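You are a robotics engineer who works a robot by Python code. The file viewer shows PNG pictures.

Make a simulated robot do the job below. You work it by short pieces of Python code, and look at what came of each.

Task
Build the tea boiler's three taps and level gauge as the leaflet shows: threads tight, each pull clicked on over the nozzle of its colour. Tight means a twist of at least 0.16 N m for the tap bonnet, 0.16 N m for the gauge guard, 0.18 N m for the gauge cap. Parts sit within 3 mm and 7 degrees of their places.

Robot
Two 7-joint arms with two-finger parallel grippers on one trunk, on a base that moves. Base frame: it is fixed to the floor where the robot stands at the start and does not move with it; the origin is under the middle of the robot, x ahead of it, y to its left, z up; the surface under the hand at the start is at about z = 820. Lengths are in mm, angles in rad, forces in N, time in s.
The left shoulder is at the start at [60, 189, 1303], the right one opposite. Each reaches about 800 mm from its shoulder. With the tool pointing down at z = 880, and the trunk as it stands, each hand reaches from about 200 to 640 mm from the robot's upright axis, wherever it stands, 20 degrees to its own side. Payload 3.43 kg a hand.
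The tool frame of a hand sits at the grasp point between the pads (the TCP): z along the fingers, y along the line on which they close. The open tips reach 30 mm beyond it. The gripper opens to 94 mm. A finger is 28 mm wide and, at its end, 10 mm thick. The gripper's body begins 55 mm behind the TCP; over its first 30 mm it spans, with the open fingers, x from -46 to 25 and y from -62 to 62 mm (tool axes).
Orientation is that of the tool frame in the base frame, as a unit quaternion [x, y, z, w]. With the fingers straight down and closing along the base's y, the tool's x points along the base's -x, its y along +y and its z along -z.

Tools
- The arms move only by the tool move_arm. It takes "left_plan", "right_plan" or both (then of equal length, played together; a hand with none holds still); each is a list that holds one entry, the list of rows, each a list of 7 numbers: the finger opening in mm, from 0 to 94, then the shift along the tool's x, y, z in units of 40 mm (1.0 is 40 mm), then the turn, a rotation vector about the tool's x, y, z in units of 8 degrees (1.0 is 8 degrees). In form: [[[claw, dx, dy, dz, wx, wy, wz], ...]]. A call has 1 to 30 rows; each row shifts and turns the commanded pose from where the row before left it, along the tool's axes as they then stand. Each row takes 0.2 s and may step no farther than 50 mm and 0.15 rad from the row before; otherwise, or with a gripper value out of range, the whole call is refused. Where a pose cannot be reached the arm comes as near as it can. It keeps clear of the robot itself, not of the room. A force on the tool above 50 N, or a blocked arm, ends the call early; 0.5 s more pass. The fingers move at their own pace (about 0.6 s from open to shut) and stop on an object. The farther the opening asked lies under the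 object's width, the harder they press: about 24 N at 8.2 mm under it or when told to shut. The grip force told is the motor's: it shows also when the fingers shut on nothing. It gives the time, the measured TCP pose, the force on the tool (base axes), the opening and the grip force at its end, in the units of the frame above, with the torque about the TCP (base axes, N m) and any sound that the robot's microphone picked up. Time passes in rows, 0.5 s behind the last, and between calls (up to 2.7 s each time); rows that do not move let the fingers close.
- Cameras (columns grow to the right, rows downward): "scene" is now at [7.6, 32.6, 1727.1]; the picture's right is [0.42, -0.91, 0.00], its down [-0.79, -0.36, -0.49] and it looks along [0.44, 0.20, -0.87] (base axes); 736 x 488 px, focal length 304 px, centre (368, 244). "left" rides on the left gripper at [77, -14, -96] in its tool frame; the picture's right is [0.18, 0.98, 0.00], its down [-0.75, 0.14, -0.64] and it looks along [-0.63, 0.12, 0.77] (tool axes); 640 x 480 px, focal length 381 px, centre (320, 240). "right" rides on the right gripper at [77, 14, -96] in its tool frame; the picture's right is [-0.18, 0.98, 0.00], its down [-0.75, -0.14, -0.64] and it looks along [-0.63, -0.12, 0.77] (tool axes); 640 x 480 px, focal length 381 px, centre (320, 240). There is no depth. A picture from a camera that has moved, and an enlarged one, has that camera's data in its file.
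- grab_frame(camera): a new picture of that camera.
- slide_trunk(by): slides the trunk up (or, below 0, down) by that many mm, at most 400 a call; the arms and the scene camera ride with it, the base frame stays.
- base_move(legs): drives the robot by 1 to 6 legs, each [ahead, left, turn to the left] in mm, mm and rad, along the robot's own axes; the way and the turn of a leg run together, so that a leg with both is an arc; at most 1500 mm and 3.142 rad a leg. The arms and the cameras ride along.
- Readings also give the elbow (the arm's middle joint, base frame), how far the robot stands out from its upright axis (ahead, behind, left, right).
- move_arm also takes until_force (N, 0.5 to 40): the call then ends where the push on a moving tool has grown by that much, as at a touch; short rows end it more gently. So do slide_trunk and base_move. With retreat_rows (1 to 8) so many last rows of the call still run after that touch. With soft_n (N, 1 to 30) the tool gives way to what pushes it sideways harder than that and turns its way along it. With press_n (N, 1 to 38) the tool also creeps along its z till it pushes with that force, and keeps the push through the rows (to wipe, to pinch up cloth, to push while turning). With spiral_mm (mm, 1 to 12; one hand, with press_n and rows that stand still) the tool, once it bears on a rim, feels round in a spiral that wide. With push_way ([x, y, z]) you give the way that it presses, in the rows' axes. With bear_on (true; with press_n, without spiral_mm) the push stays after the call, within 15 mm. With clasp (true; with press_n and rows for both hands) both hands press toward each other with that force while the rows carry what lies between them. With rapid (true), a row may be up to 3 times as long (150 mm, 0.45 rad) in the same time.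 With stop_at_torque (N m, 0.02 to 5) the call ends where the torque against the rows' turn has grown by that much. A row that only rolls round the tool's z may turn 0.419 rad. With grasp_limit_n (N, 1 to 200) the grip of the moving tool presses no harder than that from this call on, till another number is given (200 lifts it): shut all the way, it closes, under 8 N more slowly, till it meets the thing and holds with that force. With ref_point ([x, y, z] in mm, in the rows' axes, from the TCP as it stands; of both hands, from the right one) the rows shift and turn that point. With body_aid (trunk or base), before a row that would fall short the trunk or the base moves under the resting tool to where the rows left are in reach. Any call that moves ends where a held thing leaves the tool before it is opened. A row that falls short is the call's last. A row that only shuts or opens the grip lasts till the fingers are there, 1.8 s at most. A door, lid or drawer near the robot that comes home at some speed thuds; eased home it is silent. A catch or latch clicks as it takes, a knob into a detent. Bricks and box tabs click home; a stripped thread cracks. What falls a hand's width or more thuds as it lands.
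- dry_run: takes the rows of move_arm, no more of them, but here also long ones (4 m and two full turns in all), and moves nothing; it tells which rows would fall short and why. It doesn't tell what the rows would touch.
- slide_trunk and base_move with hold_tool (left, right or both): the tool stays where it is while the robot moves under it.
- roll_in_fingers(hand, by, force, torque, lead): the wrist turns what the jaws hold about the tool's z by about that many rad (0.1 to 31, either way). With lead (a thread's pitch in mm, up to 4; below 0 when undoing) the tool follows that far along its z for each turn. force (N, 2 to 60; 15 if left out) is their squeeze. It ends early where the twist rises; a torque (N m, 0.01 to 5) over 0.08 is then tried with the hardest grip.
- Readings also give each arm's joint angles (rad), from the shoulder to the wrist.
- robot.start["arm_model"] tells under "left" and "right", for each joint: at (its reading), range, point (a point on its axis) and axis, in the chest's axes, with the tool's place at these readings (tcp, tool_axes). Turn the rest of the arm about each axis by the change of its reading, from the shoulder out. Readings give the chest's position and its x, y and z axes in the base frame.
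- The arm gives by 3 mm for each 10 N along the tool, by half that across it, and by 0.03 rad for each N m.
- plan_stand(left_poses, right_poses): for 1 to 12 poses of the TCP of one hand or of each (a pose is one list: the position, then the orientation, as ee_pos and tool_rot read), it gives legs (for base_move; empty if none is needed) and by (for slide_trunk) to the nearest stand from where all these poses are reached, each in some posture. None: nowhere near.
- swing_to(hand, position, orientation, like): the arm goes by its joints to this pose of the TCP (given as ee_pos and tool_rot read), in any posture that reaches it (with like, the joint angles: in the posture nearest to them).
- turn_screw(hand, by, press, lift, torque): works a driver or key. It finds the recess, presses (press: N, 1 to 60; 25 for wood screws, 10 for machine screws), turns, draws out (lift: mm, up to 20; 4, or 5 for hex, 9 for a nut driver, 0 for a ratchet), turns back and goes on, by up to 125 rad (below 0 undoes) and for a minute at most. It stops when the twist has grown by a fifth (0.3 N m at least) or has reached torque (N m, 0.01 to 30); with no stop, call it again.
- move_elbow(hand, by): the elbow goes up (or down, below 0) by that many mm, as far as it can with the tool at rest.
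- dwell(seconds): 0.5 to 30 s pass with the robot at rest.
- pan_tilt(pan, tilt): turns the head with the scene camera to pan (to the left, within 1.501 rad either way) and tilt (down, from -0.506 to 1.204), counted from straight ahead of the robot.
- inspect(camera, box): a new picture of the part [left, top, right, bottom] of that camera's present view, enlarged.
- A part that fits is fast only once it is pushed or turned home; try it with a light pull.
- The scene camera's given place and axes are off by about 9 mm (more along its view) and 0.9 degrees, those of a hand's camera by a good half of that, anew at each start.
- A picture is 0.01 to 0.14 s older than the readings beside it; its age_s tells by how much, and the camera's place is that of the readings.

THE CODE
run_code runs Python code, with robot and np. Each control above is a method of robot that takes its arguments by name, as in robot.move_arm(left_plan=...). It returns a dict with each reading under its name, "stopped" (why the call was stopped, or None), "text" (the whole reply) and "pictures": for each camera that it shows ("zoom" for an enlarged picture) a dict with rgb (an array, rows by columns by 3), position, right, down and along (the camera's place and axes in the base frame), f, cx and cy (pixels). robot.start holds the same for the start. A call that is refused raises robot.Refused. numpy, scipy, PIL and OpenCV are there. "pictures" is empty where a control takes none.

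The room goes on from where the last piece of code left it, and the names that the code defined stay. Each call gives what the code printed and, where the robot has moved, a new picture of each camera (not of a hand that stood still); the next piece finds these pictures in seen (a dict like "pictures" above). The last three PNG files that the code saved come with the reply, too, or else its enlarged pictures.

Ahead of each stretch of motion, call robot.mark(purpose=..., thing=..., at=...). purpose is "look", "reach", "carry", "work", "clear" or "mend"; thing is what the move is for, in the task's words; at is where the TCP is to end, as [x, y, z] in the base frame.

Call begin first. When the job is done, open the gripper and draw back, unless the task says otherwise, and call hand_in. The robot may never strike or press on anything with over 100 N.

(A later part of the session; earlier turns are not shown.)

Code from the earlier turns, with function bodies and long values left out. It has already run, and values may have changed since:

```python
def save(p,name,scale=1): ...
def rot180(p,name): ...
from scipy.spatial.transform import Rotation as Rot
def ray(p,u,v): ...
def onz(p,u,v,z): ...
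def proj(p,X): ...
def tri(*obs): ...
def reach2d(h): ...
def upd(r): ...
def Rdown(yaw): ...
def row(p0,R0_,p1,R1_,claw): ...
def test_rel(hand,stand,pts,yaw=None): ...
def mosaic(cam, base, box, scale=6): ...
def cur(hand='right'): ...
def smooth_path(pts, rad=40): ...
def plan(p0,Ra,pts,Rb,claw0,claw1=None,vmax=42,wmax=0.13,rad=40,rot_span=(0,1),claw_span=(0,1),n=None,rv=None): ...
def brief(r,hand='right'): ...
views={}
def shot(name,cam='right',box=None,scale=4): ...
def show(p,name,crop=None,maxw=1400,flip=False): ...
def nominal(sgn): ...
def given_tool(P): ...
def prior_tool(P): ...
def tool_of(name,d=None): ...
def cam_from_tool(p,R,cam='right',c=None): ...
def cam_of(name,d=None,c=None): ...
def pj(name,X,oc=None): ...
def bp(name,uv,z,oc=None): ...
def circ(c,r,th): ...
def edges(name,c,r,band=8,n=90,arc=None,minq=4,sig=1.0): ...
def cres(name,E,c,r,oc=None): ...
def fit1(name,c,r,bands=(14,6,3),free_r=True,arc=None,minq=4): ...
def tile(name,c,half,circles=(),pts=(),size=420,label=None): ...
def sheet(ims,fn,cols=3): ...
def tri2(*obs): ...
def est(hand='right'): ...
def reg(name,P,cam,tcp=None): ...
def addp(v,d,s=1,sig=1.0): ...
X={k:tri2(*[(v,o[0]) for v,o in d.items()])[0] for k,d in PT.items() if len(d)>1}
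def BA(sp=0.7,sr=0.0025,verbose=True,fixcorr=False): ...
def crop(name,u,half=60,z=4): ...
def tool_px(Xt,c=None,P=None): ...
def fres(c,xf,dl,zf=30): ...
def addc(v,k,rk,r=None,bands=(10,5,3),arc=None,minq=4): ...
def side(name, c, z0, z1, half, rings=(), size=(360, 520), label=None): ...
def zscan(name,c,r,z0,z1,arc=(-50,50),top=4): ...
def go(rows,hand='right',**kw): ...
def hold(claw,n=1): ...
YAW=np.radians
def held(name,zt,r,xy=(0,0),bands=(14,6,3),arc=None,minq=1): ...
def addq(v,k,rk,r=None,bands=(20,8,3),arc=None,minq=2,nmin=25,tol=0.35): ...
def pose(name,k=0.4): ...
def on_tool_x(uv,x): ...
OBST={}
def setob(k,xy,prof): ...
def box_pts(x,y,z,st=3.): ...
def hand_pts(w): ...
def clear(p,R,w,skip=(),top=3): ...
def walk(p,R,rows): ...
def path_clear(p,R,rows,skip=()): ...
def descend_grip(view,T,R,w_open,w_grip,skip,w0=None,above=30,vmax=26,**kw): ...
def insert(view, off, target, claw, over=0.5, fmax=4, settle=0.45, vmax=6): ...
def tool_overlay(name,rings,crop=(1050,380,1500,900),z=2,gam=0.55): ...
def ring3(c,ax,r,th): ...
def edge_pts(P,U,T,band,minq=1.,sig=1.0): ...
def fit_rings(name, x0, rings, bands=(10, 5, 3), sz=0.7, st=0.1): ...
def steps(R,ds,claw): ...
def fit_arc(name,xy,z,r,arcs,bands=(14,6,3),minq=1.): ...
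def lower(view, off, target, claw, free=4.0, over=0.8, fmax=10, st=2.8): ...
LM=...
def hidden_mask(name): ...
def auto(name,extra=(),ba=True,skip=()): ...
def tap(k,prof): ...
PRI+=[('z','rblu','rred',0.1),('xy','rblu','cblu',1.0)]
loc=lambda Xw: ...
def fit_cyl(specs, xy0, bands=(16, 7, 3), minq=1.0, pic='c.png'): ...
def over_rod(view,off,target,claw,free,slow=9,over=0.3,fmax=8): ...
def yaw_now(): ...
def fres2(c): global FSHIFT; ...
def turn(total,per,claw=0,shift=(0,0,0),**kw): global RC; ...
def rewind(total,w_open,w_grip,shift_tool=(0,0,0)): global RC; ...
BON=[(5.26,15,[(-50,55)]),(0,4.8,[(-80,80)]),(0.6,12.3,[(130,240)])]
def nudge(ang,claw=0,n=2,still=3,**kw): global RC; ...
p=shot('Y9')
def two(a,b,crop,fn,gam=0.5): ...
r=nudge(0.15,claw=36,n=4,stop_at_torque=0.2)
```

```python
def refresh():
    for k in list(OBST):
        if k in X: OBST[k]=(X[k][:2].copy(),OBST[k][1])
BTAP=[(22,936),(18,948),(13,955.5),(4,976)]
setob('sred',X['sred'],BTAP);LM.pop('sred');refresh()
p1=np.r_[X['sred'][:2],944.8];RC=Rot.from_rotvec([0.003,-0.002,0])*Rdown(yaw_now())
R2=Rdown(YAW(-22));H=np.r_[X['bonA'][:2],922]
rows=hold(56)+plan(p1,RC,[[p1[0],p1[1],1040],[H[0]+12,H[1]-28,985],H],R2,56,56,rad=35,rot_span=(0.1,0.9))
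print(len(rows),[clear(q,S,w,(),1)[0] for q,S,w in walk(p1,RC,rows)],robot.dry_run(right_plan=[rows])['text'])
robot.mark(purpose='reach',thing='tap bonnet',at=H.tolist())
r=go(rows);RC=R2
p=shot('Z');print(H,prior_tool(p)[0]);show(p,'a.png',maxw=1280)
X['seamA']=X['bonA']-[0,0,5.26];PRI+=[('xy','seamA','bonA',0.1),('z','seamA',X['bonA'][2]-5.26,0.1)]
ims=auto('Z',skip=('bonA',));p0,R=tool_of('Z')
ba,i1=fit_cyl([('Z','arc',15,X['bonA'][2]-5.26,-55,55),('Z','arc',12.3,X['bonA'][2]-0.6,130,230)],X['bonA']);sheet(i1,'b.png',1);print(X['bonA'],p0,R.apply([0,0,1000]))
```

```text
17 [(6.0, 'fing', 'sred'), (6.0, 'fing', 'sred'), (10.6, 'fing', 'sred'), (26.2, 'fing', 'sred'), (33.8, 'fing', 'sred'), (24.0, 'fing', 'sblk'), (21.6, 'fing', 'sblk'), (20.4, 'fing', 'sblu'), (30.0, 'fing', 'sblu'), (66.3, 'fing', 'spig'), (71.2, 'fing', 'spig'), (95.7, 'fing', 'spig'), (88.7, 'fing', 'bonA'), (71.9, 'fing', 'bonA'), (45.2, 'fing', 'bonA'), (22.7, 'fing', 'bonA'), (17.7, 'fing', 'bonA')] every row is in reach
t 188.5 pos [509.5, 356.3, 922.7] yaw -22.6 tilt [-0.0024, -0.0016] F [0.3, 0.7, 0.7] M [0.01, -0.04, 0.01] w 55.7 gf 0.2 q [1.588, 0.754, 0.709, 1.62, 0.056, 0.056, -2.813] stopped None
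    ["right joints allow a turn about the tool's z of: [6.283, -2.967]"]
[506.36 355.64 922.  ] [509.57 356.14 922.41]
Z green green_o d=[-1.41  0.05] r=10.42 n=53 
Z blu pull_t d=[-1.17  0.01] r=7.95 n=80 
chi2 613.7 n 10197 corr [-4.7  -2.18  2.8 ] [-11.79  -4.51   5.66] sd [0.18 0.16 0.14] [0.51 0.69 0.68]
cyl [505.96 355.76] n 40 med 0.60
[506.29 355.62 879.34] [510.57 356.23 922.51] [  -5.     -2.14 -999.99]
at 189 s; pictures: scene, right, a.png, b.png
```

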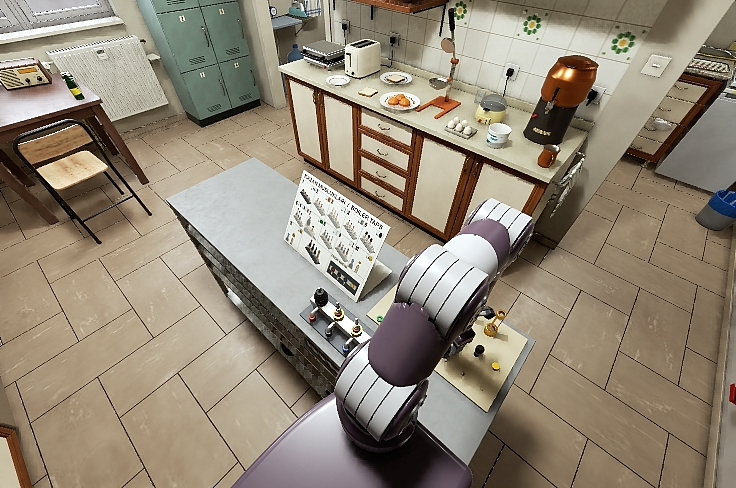

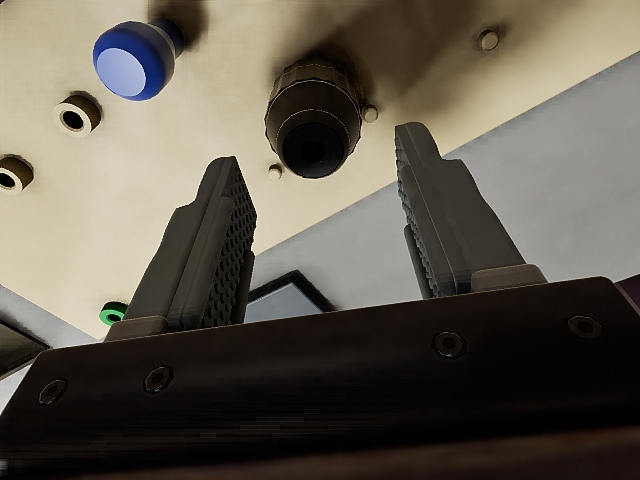

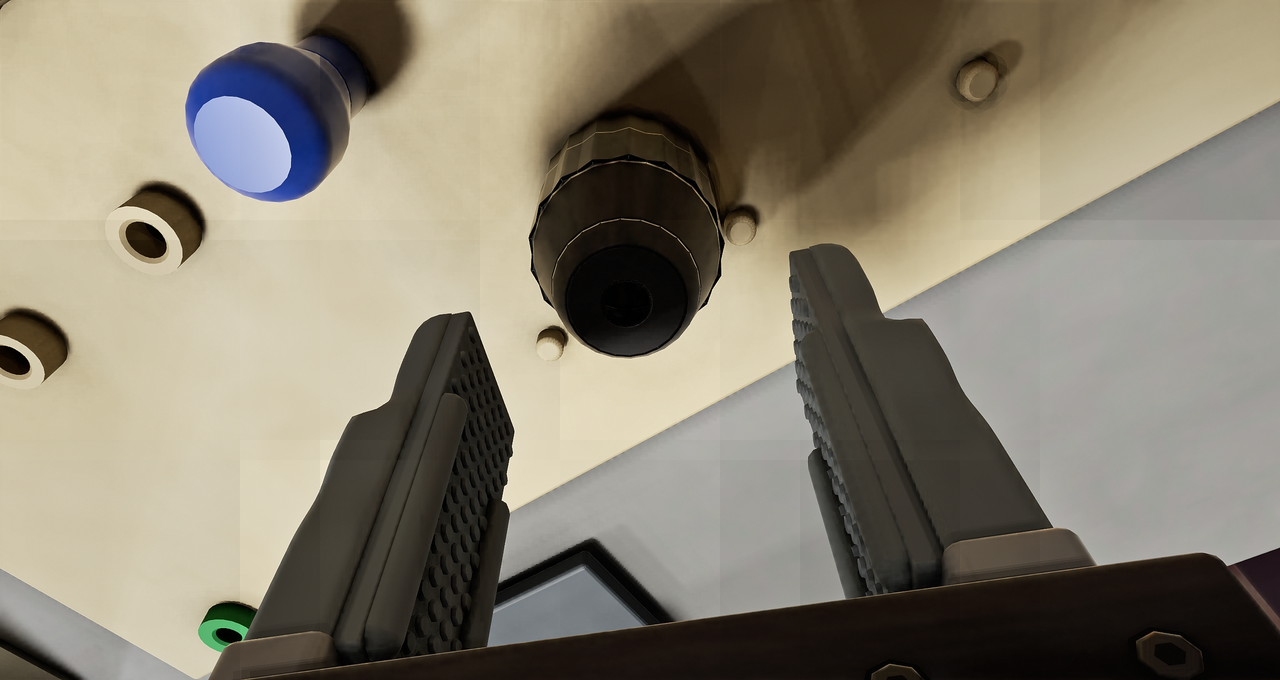

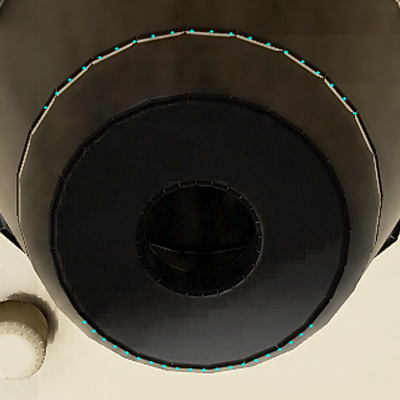

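```python
def tilted(yaw,tx,ty): return Rot.from_rotvec([ty,-tx,0])*Rdown(yaw)
PRI[:]=[q for q in PRI if q[1]!='seamA'];X.pop('seamA')
RC=tilted(YAW(-22.6),-0.003,-0.0015);R2=Rdown(YAW(-22.6))
T=np.r_[(ba+X['bonA'][:2])/2,870]
robot.mark(purpose='reach',thing='tap bonnet',at=T.tolist())
r=descend_grip('Z',T,R2,55,0,('bonA',),w0=56,above=36,vmax=20);RC=R2
assert 38<r['right_grip_width']<45
OBST.pop('bonA');LM.pop('bonA');p=shot('Z2');auto('Z2');p0,R=tool_of('Z2');zt=loc(X['bonA'])[2]
x,im=fit_rings('Z2',[0,0,zt,0,0],[(5.26,15,[(-50,55)]),(0.6,12.3,[(130,240)])],st=0.003,sz=0.2,bands=(14,6,3));print(p0,zt)
rb,i2=fit_cyl([('Y2','side',3.95,960,970),('Y2','arc',3.95,973.8,120,240),('Y4','side',3.95,960,970),('Y4','arc',3.95,973.8,140,240)],X['sblk'][:2]+[-1.1,0.8]);sheet(i2,'b.png',2)
tgt=0.5*(rb+X['sblk'][:2]);base=np.r_[x[:2],zt+52];print(tgt,X['sblk'])
R2=Rdown(YAW(38));H=np.r_[tgt,935]-R2.apply(base)
rows=plan(p0,RC,[[p0[0],p0[1],975],[H[0]-45,H[1]+50,1040],[H[0],H[1],1045],H],R2,0,rad=35,rot_span=(0.12,0.8),vmax=38)
print(len(rows),path_clear(p0,RC,rows),robot.dry_run(right_plan=[rows])['text'])
print(np.array([q+S.apply(base)-np.r_[tgt,0] for q,S,w in walk(p0,RC,rows)])[-7:])
```

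```text
clearance [((15.4, 'fing', 'blu'), 3), ((16.9, 'fing', 'blu'), 2)]
t 190.8 pos [505.1, 356.9, 869.7] yaw -22.6 tilt [-0.0043, -0.0012] F [-0.2, 0.2, 0.2] M [0.02, -0.01, 0.04] w 41.9 gf 23.2 q [1.588, 0.922, 0.742, 1.442, 0.094, 0.033, -2.854] stopped None
    ["right joints allow a turn about the tool's z of: [6.283, -2.967]"]
Z2 blu pull_t d=[-0.05  1.4 ] r=7.94 n=86 
Z2 red pull_t d=[-0.02  1.32] r=7.94 n=42 
chi2 618.7 n 10325 corr [-4.69 -2.22  2.8 ] [-11.82  -4.45   5.64] sd [0.18 0.16 0.14] [0.51 0.68 0.67]
top [-0.07 -0.1  -9.5 ] lean deg [-0.06  0.01] n 71 med res 0.49
[505.7  356.16 869.87] -9.436179256571636
cyl [660.22  64.54] n 91 med 0.29
[660.67  64.45] [661.11  64.36 913.02]
15 [((0.0, 'fing', 'sblk'), 13), ((0.0, 'fing', 'sblk'), 14)] every row is in reach
[[-72.31 110.01 981.29]
 [-57.13  76.79 990.2 ]
 [-38.46  44.99 997.17]
 [-14.6   16.22 999.45]
 [ -0.16   0.18 972.59]
 [  0.    -0.   944.4 ]
 [  0.    -0.   935.  ]]
at 191 s; pictures: scene, right, b.png
```

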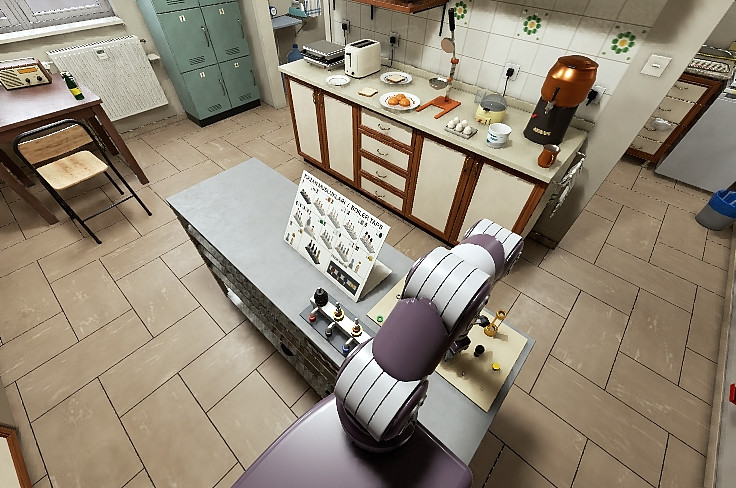

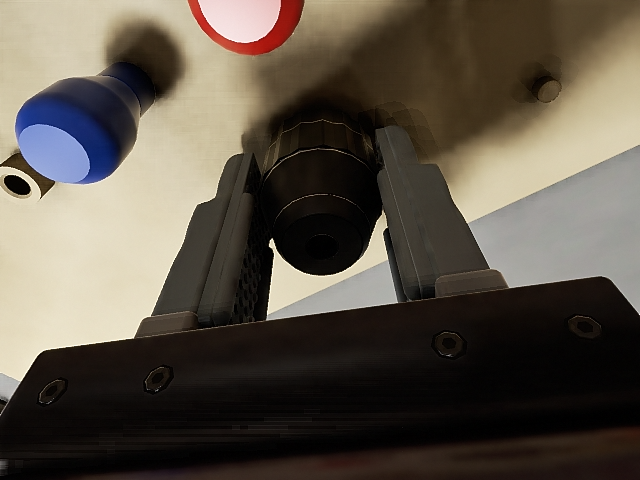

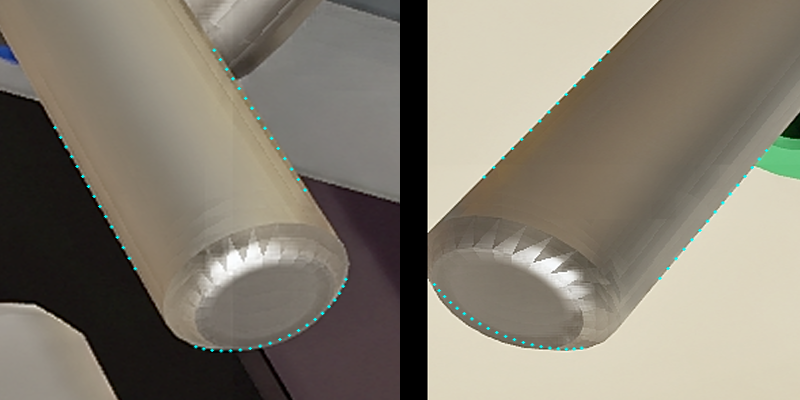

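```python
def carry_in(p0,Ra,vias,H,Rb,claw,drop,vmax=42,vdown=16,rot_span=(0.12,0.9),rad=40):
    top=H+[0,0,drop]
    return plan(p0,Ra,list(vias)+[top],Rb,claw,rad=rad,rot_span=rot_span,vmax=vmax)+plan(top,Rb,[H],Rb,claw,vmax=vdown)
rows=carry_in(p0,RC,[[p0[0],p0[1],975],[H[0]-22,H[1]+26,1045]],H,R2,0,52)
print(len(rows),np.array([q+S.apply(base)-np.r_[tgt,0] for q,S,w in walk(p0,RC,rows)])[-9:])
robot.mark(purpose='carry',thing='tap bonnet',at=[H[0],H[1],952])
r=go(rows);RC=R2
p=shot('AA');ims=auto('AA',skip=('sblk',));ims.append(addq('AA','sblk','sock_o',arc=(-45,45)));BA();p0,R=tool_of('AA');print(p0,R.apply([0,0,1000]),'base',p0+R.apply(base),'target',tgt);show(p,'a.png',maxw=1280);sheet(ims,'b.png',3)
```

```text
19 [[-22.43  30.58 996.61]
 [ -5.78   7.03 990.75]
 [  0.    -0.   987.  ]
 [  0.    -0.   983.75]
 [  0.    -0.   974.  ]
 [  0.    -0.   961.  ]
 [  0.    -0.   948.  ]
 [  0.    -0.   938.25]
 [  0.    -0.   935.  ]]
t 195.7 pos [660.1, 64.7, 976.7] yaw 38.1 tilt [-0.0007, 0.0019] F [0.2, 0.6, -0.7] M [0.02, -0.03, -0.01] w 41.9 gf 24.3 q [0.546, 0.559, 0.75, 1.627, 0.0, 0.208, -2.773] stopped None
    ["right joints allow a turn about the tool's z of: [5.76, -0.175]"]
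AA sblu sock_o d=[ 0.44 -0.04] r=16.86 n=37 
chi2 623.5 n 10368 corr [-4.67 -2.21  2.8 ] [-11.83  -4.46   5.63] sd [0.17 0.16 0.14] [0.51 0.68 0.67]
AA sblk sock_o d=[-0.03 -0.05] r=16.90 n=90 
chi2 627.1 n 10458 corr [-4.67 -2.21  2.8 ] [-11.83  -4.47   5.63] sd [0.17 0.16 0.14] [0.51 0.68 0.67]
[660.06  64.75 977.72] [  -0.1     3.81 -999.99] base [660.18  64.88 935.15] target [660.67  64.45]
at 196 s; pictures: scene, right, a.png, b.png
```

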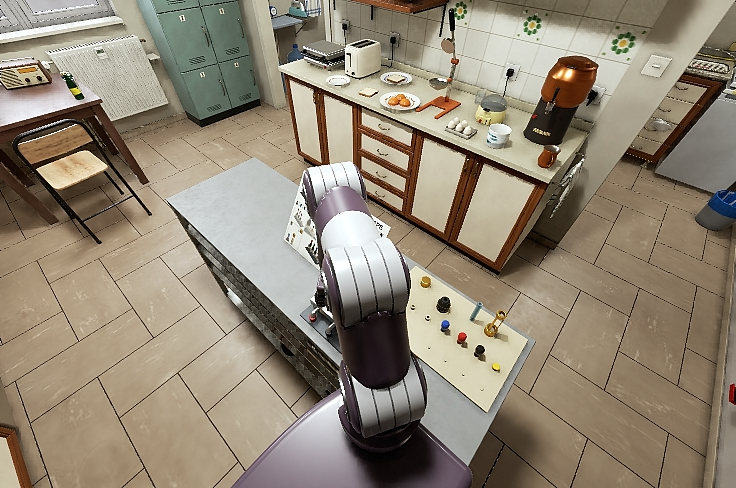

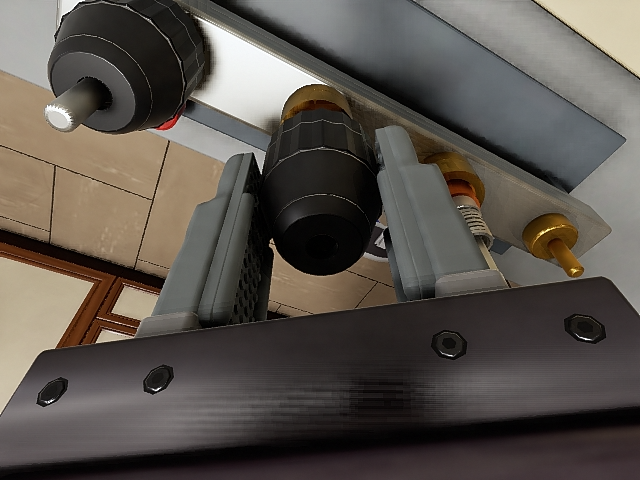

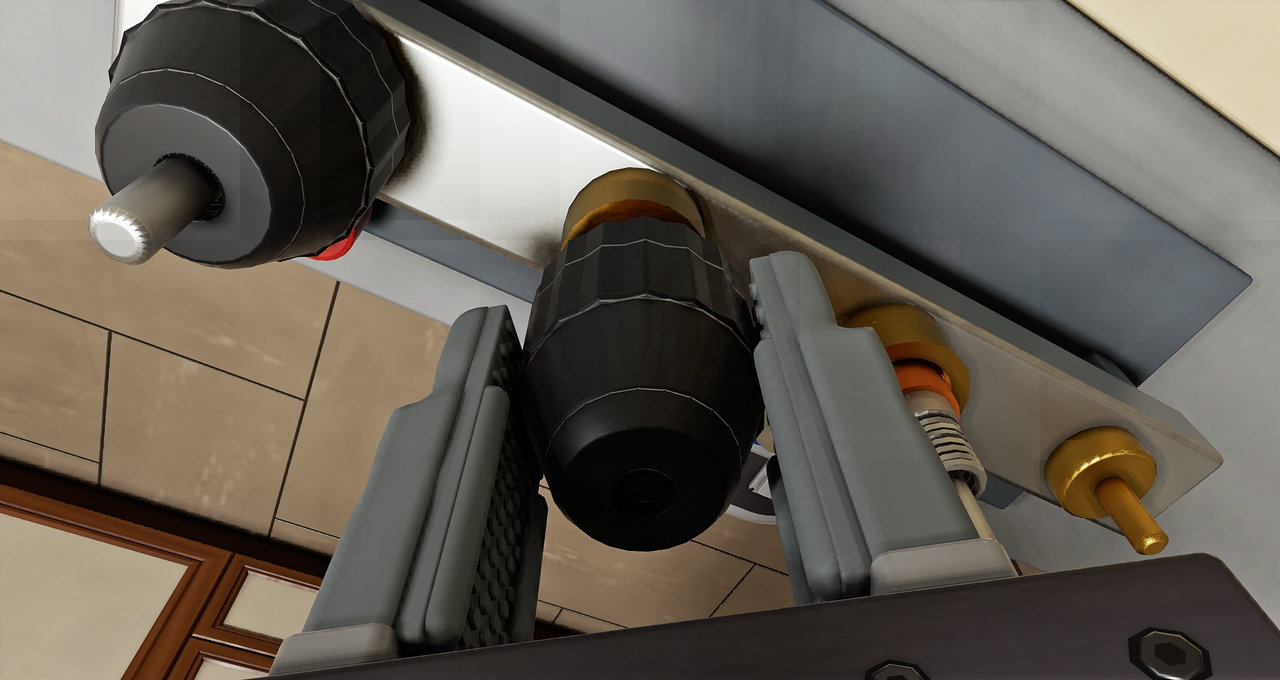

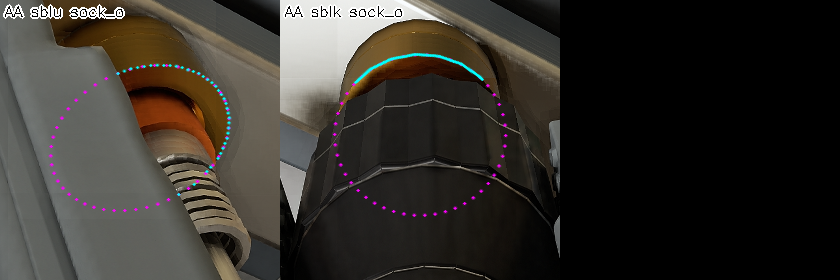

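```python
def set_on_thread(p0,R,base,tgt,zrest,claw=0):
    b=p0+R.apply(base);d=b[2]-zrest+0.8;n=int(np.ceil((d-2)/3))
    r=go(steps(RC,[[tgt[0]-b[0],tgt[1]-b[1],-2]]+[[0,0,-(d-2)/n]]*n,claw),until_force=7)
    zb=r['right_ee_pos'][2]-base[2];print('base at',zb);return zb
zb=set_on_thread(p0,R,base,tgt,909.0)
assert zb<910.8
robot.mark(purpose='work',thing='tap bonnet',at=[661,64.4,946])
r=turn(5.6,0.3,press_n=5,stop_at_torque=0.13)
p=shot('AB');ims=auto('AB',skip=('sblk',));p0,R=tool_of('AB');show(p,'a.png',maxw=1280)
x,im=fit_rings('AB',[0,0,x[2],0,0],BON,st=0.005,sz=3,bands=(14,6,3));print(p0,'top',p0+R.apply(x[:3]))
```

```text
t 198.5 pos [661.2, 63.9, 951.1] yaw 38.1 tilt [-0.0007, 0.0019] F [1.5, 0.1, -1.7] M [-0.01, 0.0, 0.03] w 41.9 gf 24.4 q [0.543, 0.639, 0.764, 1.571, 0.0, 0.168, -2.77] stopped stopped in row 10 (right hand): the force on the tool changed by as much as was asked; the commanded pose now lies on the row's line, as far along as the tool got
    ["right joints allow a turn about the tool's z of: [5.76, -0.175]", "stopped in row 10 (right hand): the force on the tool changed by as much as was asked; the commanded pose now lies on the row's line, as far along as the tool got"]
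base at 908.5361792565717
t 202.8 pos [661.8, 63.8, 951.8] yaw 77.2 tilt [-0.0012, 0.0016] F [2.5, -0.6, 2.0] M [0.01, 0.01, 0.05] w 41.9 gf 23.8 q [0.541, 0.656, 0.745, 1.581, -0.002, 0.159, 2.833] stopped None
    ["right joints allow a turn about the tool's z of: [0.175, -5.76]"]
AB green green_o d=[0.04 0.33] r=10.46 n=85 
AB sblu sock_o d=[0.43 0.73] r=16.98 n=43 
chi2 632.6 n 10592 corr [-4.67 -2.2   2.8 ] [-11.84  -4.49   5.64] sd [0.17 0.15 0.14] [0.49 0.66 0.67]
top [-0.39  0.06 -9.2 ] lean deg [ 0.02 -0.17] n 117 med res 0.69
[660.98  63.96 950.2 ] top [661.02  64.36 959.4 ]
at 203 s; pictures: scene, right, a.png
```

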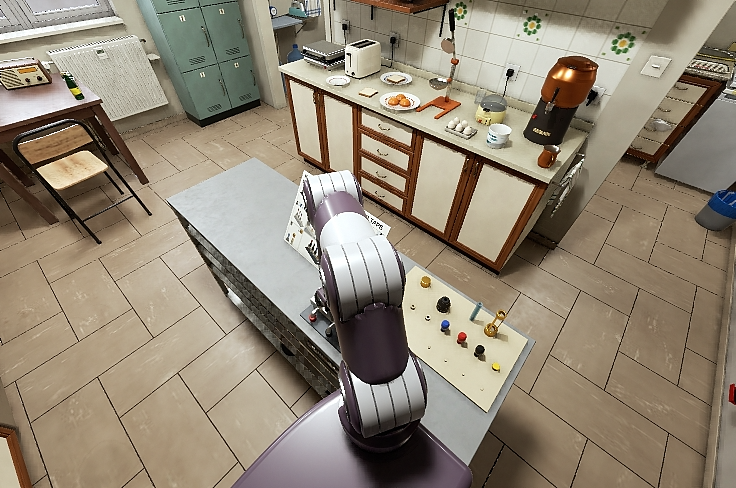

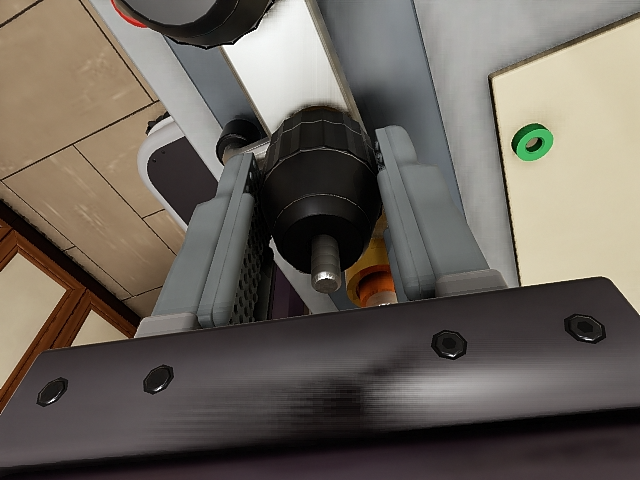

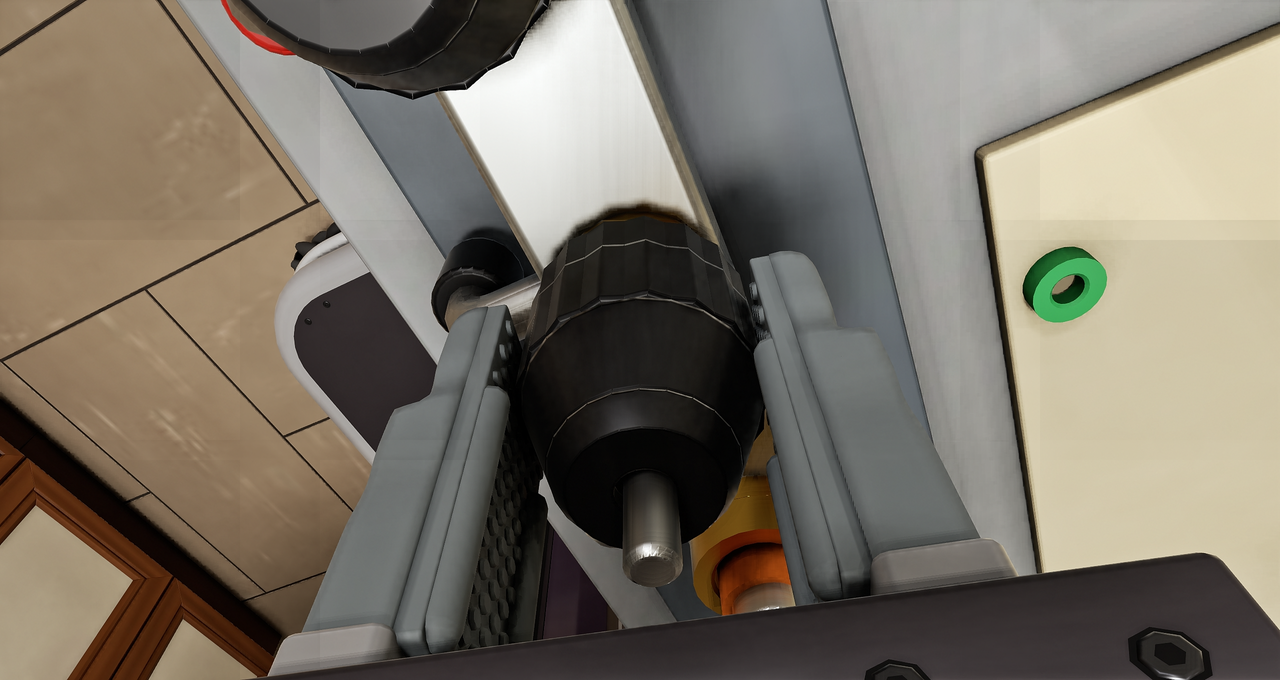

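```python
def relief(r):
    f=np.array(r['right_wrist_force']);return np.array([f[0]*0.15,f[1]*0.15,max(f[2],0)*0.3])
def strokes(r,ax,n,w_open,w_grip,ang=5.6,per=0.33):
    for i in range(n):
        rewind(ang,w_open,w_grip,np.array(ax if i==0 else [0,0,0],float)+RC.inv().apply(relief(r)))
        r=turn(ang,per,claw=w_grip,press_n=4,stop_at_torque=0.13)
        if r['stopped']: break
    return r
def last_stroke(r,back,fast,w_open,w_grip,tq=0.17,slow=1.2):
    global RC
    if back>0: rewind(back,w_open,w_grip,RC.inv().apply(relief(r)))
    y0=yaw_now();n=int(np.ceil(fast/0.3));m=int(np.ceil(slow/0.11))
    rows=[[float(w_grip),0,0,0,0,0,fast/n/np.radians(8)] for _ in range(n)]+[[float(w_grip),0,0,0,0,0,slow/m/np.radians(8)] for _ in range(m)]
    r=go(rows,press_n=4,stop_at_torque=tq);RC=Rdown(yaw_now());print('turned',(y0-yaw_now())%(2*np.pi));return r
r=strokes(r,[x[0],0,0],2,53,34);assert r['stopped'] is None
r=last_stroke(r,5.5,1.3,53,34)
assert r['stopped']
r=nudge(0.06,claw=34)
p=shot('AC');p0,R=tool_of('AC');show(p,'a.png',maxw=1280)
x,im=fit_rings('AC',[0,0,x[2],0,0],BON,st=0.005,sz=3,bands=(14,6,3));print(p0,'top',p0+R.apply(x[:3]))
```

```text
t 207.6 pos [661.5, 64.0, 951.5] yaw 38.2 tilt [0.0038, 0.0013] F [-0.9, -1.1, 1.4] M [0.01, -0.05, -0.03] w 42.1 gf 24.1 q [0.545, 0.656, 0.745, 1.581, 0.019, 0.159, -2.791] stopped None
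    ["right joints allow a turn about the tool's z of: [5.76, -0.175]"]
t 211.5 pos [660.8, 63.5, 947.8] yaw 76.9 tilt [0.0016, 0.0012] F [0.5, 0.6, 2.3] M [-0.03, 0.0, 0.01] w 42.1 gf 23.3 q [0.543, 0.661, 0.75, 1.573, 0.009, 0.161, 2.824] stopped None
    ["right joints allow a turn about the tool's z of: [0.175, -5.76]"]
t 216.0 pos [660.7, 63.8, 947.4] yaw 38.3 tilt [-0.0032, 0.0031] F [-0.8, -1.4, -0.6] M [-0.03, 0.02, 0.03] w 42.2 gf 19.6 q [0.543, 0.674, 0.726, 1.595, -0.009, 0.145, -2.765] stopped None
    ["right joints allow a turn about the tool's z of: [5.76, -0.175]"]
t 219.9 pos [660.7, 64.2, 946.3] yaw 77.2 tilt [-0.0016, -0.0012] F [-0.7, -1.2, 2.9] M [-0.01, -0.02, 0.03] w 42.2 gf 20.2 q [0.541, 0.689, 0.707, 1.607, -0.007, 0.134, 2.84] stopped None
    ["right joints allow a turn about the tool's z of: [0.175, -5.76]"]
t 224.9 pos [660.3, 64.1, 946.4] yaw 32.5 tilt [-0.0014, -0.0025] F [0.2, -1.4, 0.9] M [-0.01, -0.01, -0.04] w 41.2 gf 23.4 q [0.545, 0.698, 0.682, 1.628, -0.003, 0.131, -2.674] stopped None
    ["right joints allow a turn about the tool's z of: [5.585, -0.349]"]
t 227.6 pos [660.9, 64.1, 946.6] yaw -70.6 tilt [-0.0021, 0.0039] F [1.7, 2.4, 0.8] M [-0.02, 0.03, -0.22] w 40.4 gf 21.9 q [0.543, 0.684, 0.712, 1.604, -0.014, 0.143, -0.862] stopped stopped in row 11 (right hand): the torque grew by the amount asked; the commanded pose is now the measured one
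    ["right joints allow a turn about the tool's z of: [3.84, -2.094]", 'stopped in row 11 (right hand): the torque grew by the amount asked; the commanded pose is now the measured one']
turned 1.800181909794505
t 228.6 pos [660.9, 64.1, 946.6] yaw -73.2 tilt [-0.0004, 0.0028] F [2.2, 1.1, 1.6] M [-0.05, -0.03, 0.24] w 40.4 gf 22.2 q [0.543, 0.684, 0.712, 1.602, -0.012, 0.145, -0.817] stopped None
    ["right joints allow a turn about the tool's z of: [3.84, -2.094]"]
top [-0.14  0.   -9.91] lean deg [0.05 0.03] n 90 med res 0.54
[660.68  64.51 945.86] top [660.74  64.33 955.77]
at 229 s; pictures: scene, right, a.png
```

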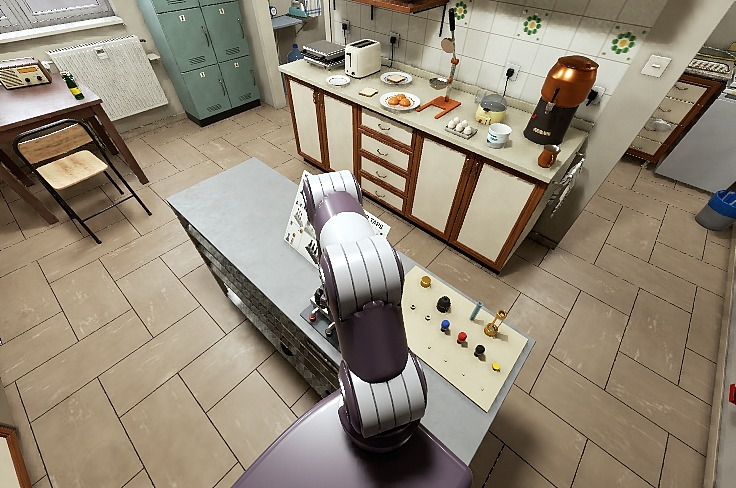

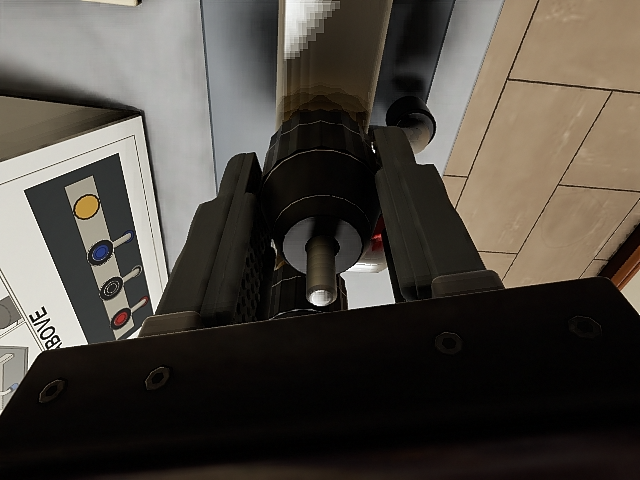

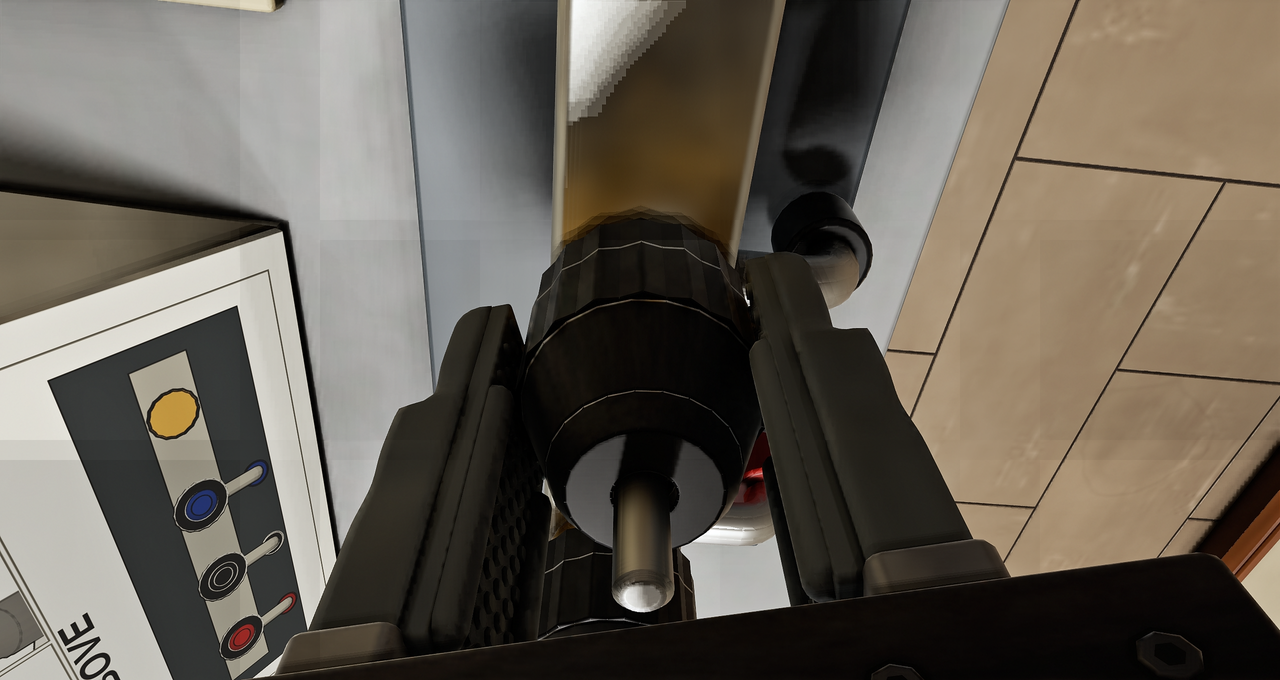

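```python
setob('sblk',X['sblk'],BTAP);LM.pop('sblk')
p1=np.r_[X['sblk'][:2],945.3];RC=tilted(yaw_now()-0.012,-0.001,0.002)
R2=Rdown(YAW(-11));H=np.r_[X['bonC'][:2],922]
rows=hold(56)+plan(p1,RC,[[p1[0],p1[1],1040],[H[0]+30,H[1]-22,975],H],R2,56,56,rad=35,rot_span=(0.1,0.9))
print(len(rows),path_clear(p1,RC,rows[:1]),sorted(clear(q,S,w,(),1)[0] for q,S,w in walk(p1,RC,rows)[2:])[:3],robot.dry_run(right_plan=[rows])['text'])
robot.mark(purpose='reach',thing='tap bonnet',at=H.tolist())
r=go(rows);RC=R2
p=shot('AD');print(H,prior_tool(p)[0]);show(p,'a.png',maxw=1280)
ims=auto('AD',skip=('bonC',));p0,R=tool_of('AD')
bc,i1=fit_cyl([('AD','arc',15,X['bonC'][2]-5.26,-55,55),('AD','arc',12.3,X['bonC'][2]-0.6,130,230)],X['bonC']);print(X['bonC'],p0,R.apply([0,0,1000]))
assert np.linalg.norm(bc-X['bonC'][:2])<2
T=np.r_[(bc+X['bonC'][:2])/2,870]
r=descend_grip('AD',T,RC,55,0,('bonC',),w0=56,above=36,vmax=20)
assert 38<r['right_grip_width']<45
OBST.pop('bonC');LM.pop('bonC');p=shot('AE');auto('AE');p0,R=tool_of('AE');zt=loc(X['bonC'])[2]
x,im=fit_rings('AE',[0,0,zt,0,0],[(5.26,15,[(-50,55)]),(0.6,12.3,[(130,240)])],st=0.003,sz=0.2,bands=(14,6,3));print(p0,zt)
ru,i2=fit_cyl([('Y','side',3.95,960,970),('Y','arc',3.95,973.8,120,240)],X['sblu'][:2]+[-0.5,0.2]);sheet(i1+i2,'b.png',2)
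tgt=0.5*(ru+X['sblu'][:2]);base=np.r_[x[:2],zt+52];print(tgt,X['sblu'])
```

```text
14 [((6.0, 'fing', 'sblk'), 0)] [(13.6, 'fing', 'sblk'), (17.7, 'fing', 'bonC'), (23.1, 'fing', 'bonC')] every row is in reach
t 232.3 pos [374.7, 271.8, 923.4] yaw -10.6 tilt [0.0024, 0.0038] F [0.3, 0.9, 0.1] M [-0.01, 0.01, 0.01] w 55.6 gf 0.1 q [1.401, 1.079, 0.433, 1.115, -0.003, 0.517, -2.777] stopped None
    ["right joints allow a turn about the tool's z of: [5.76, -0.175]"]
[377.13 271.28 922.  ] [374.38 271.6  923.17]
AD red pull_t d=[-1.05 -0.71] r=7.93 n=88 
chi2 634.8 n 10686 corr [-4.67 -2.2   2.8 ] [-11.87  -4.53   5.59] sd [0.17 0.15 0.14] [0.49 0.66 0.66]
cyl [376.5  271.02] n 40 med 0.33
[377.1  271.25 879.3 ] [374.8  271.96 923.53] [   0.74    3.4  -999.99]
clearance [((24.7, 'body', 'tube'), 4), ((24.8, 'body', 'tube'), 3)]
t 235.2 pos [377.1, 271.0, 869.9] yaw -10.6 tilt [-0.0043, -0.0036] F [-0.4, 1.0, 0.7] M [0.01, 0.03, -0.01] w 42.0 gf 24.3 q [1.398, 1.243, 0.419, 1.002, 0.002, 0.473, -2.78] stopped None
    ["right joints allow a turn about the tool's z of: [5.76, -0.175]"]
chi2 634.8 n 10686 corr [-4.67 -2.2   2.8 ] [-11.87  -4.53   5.59] sd [0.17 0.15 0.14] [0.49 0.66 0.66]
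top [  0.47   0.1  -10.96] lean deg [-0.14 -0.03] n 71 med res 0.48
[377.43 270.06 869.26] -10.037042651591667
cyl [660.31 139.64] n 48 med 0.30
[660.66 139.45] [661.01 139.26 913.05]
at 235 s; pictures: scene, right, a.png, b.png
```

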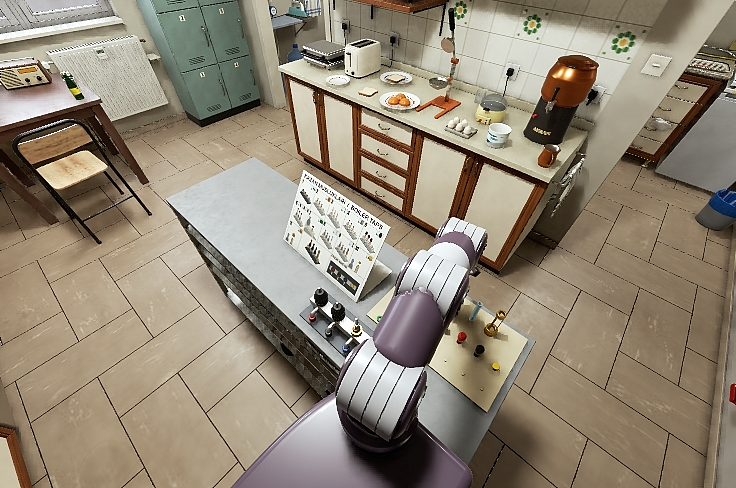

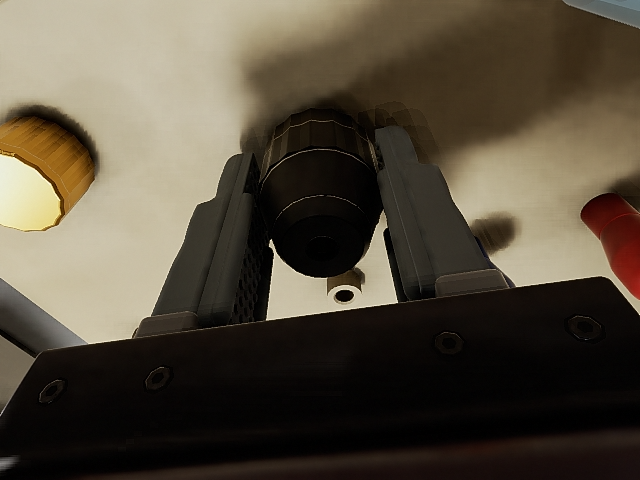

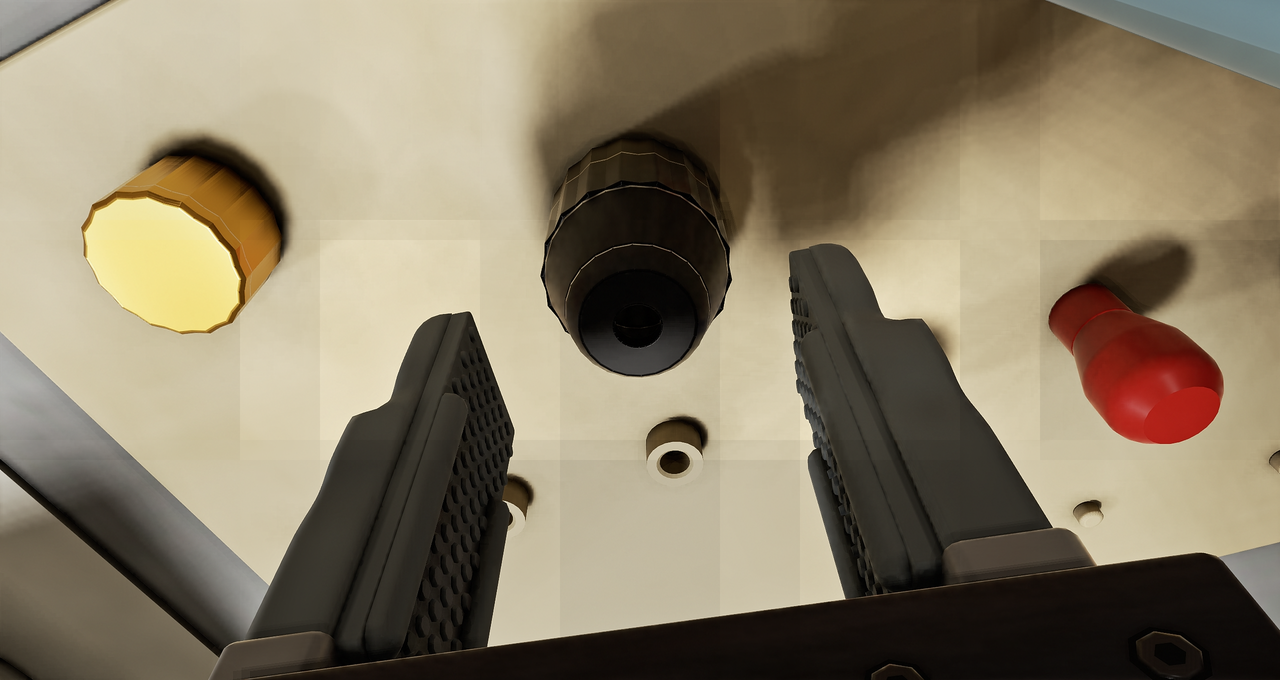

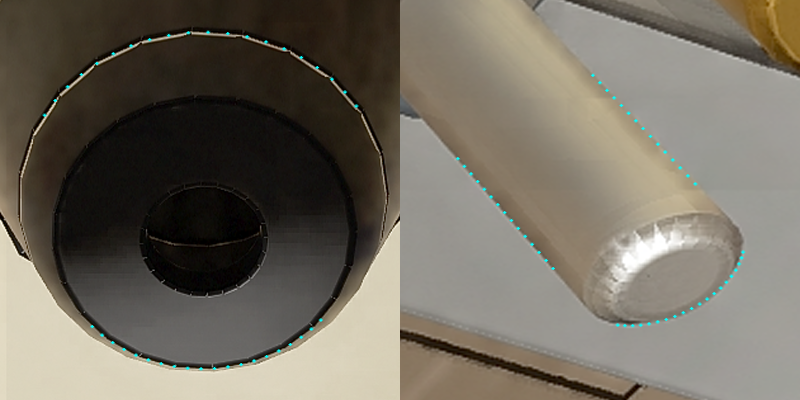

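```python
base=np.array([0.0,0.05,42.2]);R2=Rdown(YAW(29.5));H=np.r_[tgt,935]-R2.apply(base)
rows=carry_in(p0,RC,[[p0[0],p0[1],975],[H[0]-30,H[1]+14,1043]],H,R2,0,52)
print(len(rows),np.array([q+S.apply(base) for q,S,w in walk(p0,RC,rows)])[:12],robot.dry_run(right_plan=[rows])['text'])
robot.mark(purpose='carry',thing='tap bonnet',at=[H[0],H[1],951.5])
r=go(rows);RC=R2
p=shot('AF');ims=auto('AF',skip=('sblu',));ims.append(addq('AF','sblu','sock_o',arc=(-45,45)));BA();p0,R=tool_of('AF');print(p0,R.apply([0,0,1000]),'base',p0+R.apply(base),'target',tgt);show(p,'a.png',maxw=1280);sheet(ims,'b.png',3)
x,im=fit_rings('AF',[0,0,-9.8,0,0],[(5.26,15,[(-50,55)]),(0.6,12.3,[(130,240)])],st=0.003,sz=0.05,bands=(14,6,3))
```

```text
18 [[377.44 270.1  837.44]
 [377.44 270.1  868.56]
 [379.46 269.17 909.86]
 [404.03 257.85 939.15]
 [440.45 241.08 949.72]
 [477.07 224.21 959.55]
 [513.68 207.34 969.39]
 [550.3  190.47 979.22]
 [586.91 173.61 989.05]
 [624.05 156.47 995.26]
 [651.85 143.56 990.6 ]
 [660.66 139.45 987.  ]] every row is in reach
t 239.7 pos [660.6, 140.0, 975.4] yaw 29.8 tilt [0.0, 0.0] F [0.6, -0.2, -0.6] M [-0.01, 0.0, -0.02] w 42.0 gf 24.3 q [0.679, 0.476, 0.808, 1.843, -0.138, 0.012, -2.625] stopped None
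    ["right joints allow a turn about the tool's z of: [6.283, -2.967]"]
chi2 634.8 n 10686 corr [-4.67 -2.2   2.8 ] [-11.87  -4.53   5.59] sd [0.17 0.15 0.14] [0.49 0.66 0.66]
AF sblu sock_o d=[-0.54  0.64] r=16.87 n=89 
chi2 639.5 n 10781 corr [-4.68 -2.23  2.8 ] [-11.87  -4.52   5.53] sd [0.17 0.15 0.14] [0.49 0.66 0.66]
[662.22 139.81 975.78] [   -2.59     0.9  -1000.  ] base [662.09 139.9  933.58] target [660.66 139.45]
top [-0.43  0.01 -9.81] lean deg [-1.53 -0.42] n 71 med res 0.53
at 240 s; pictures: scene, right, a.png, b.png
```

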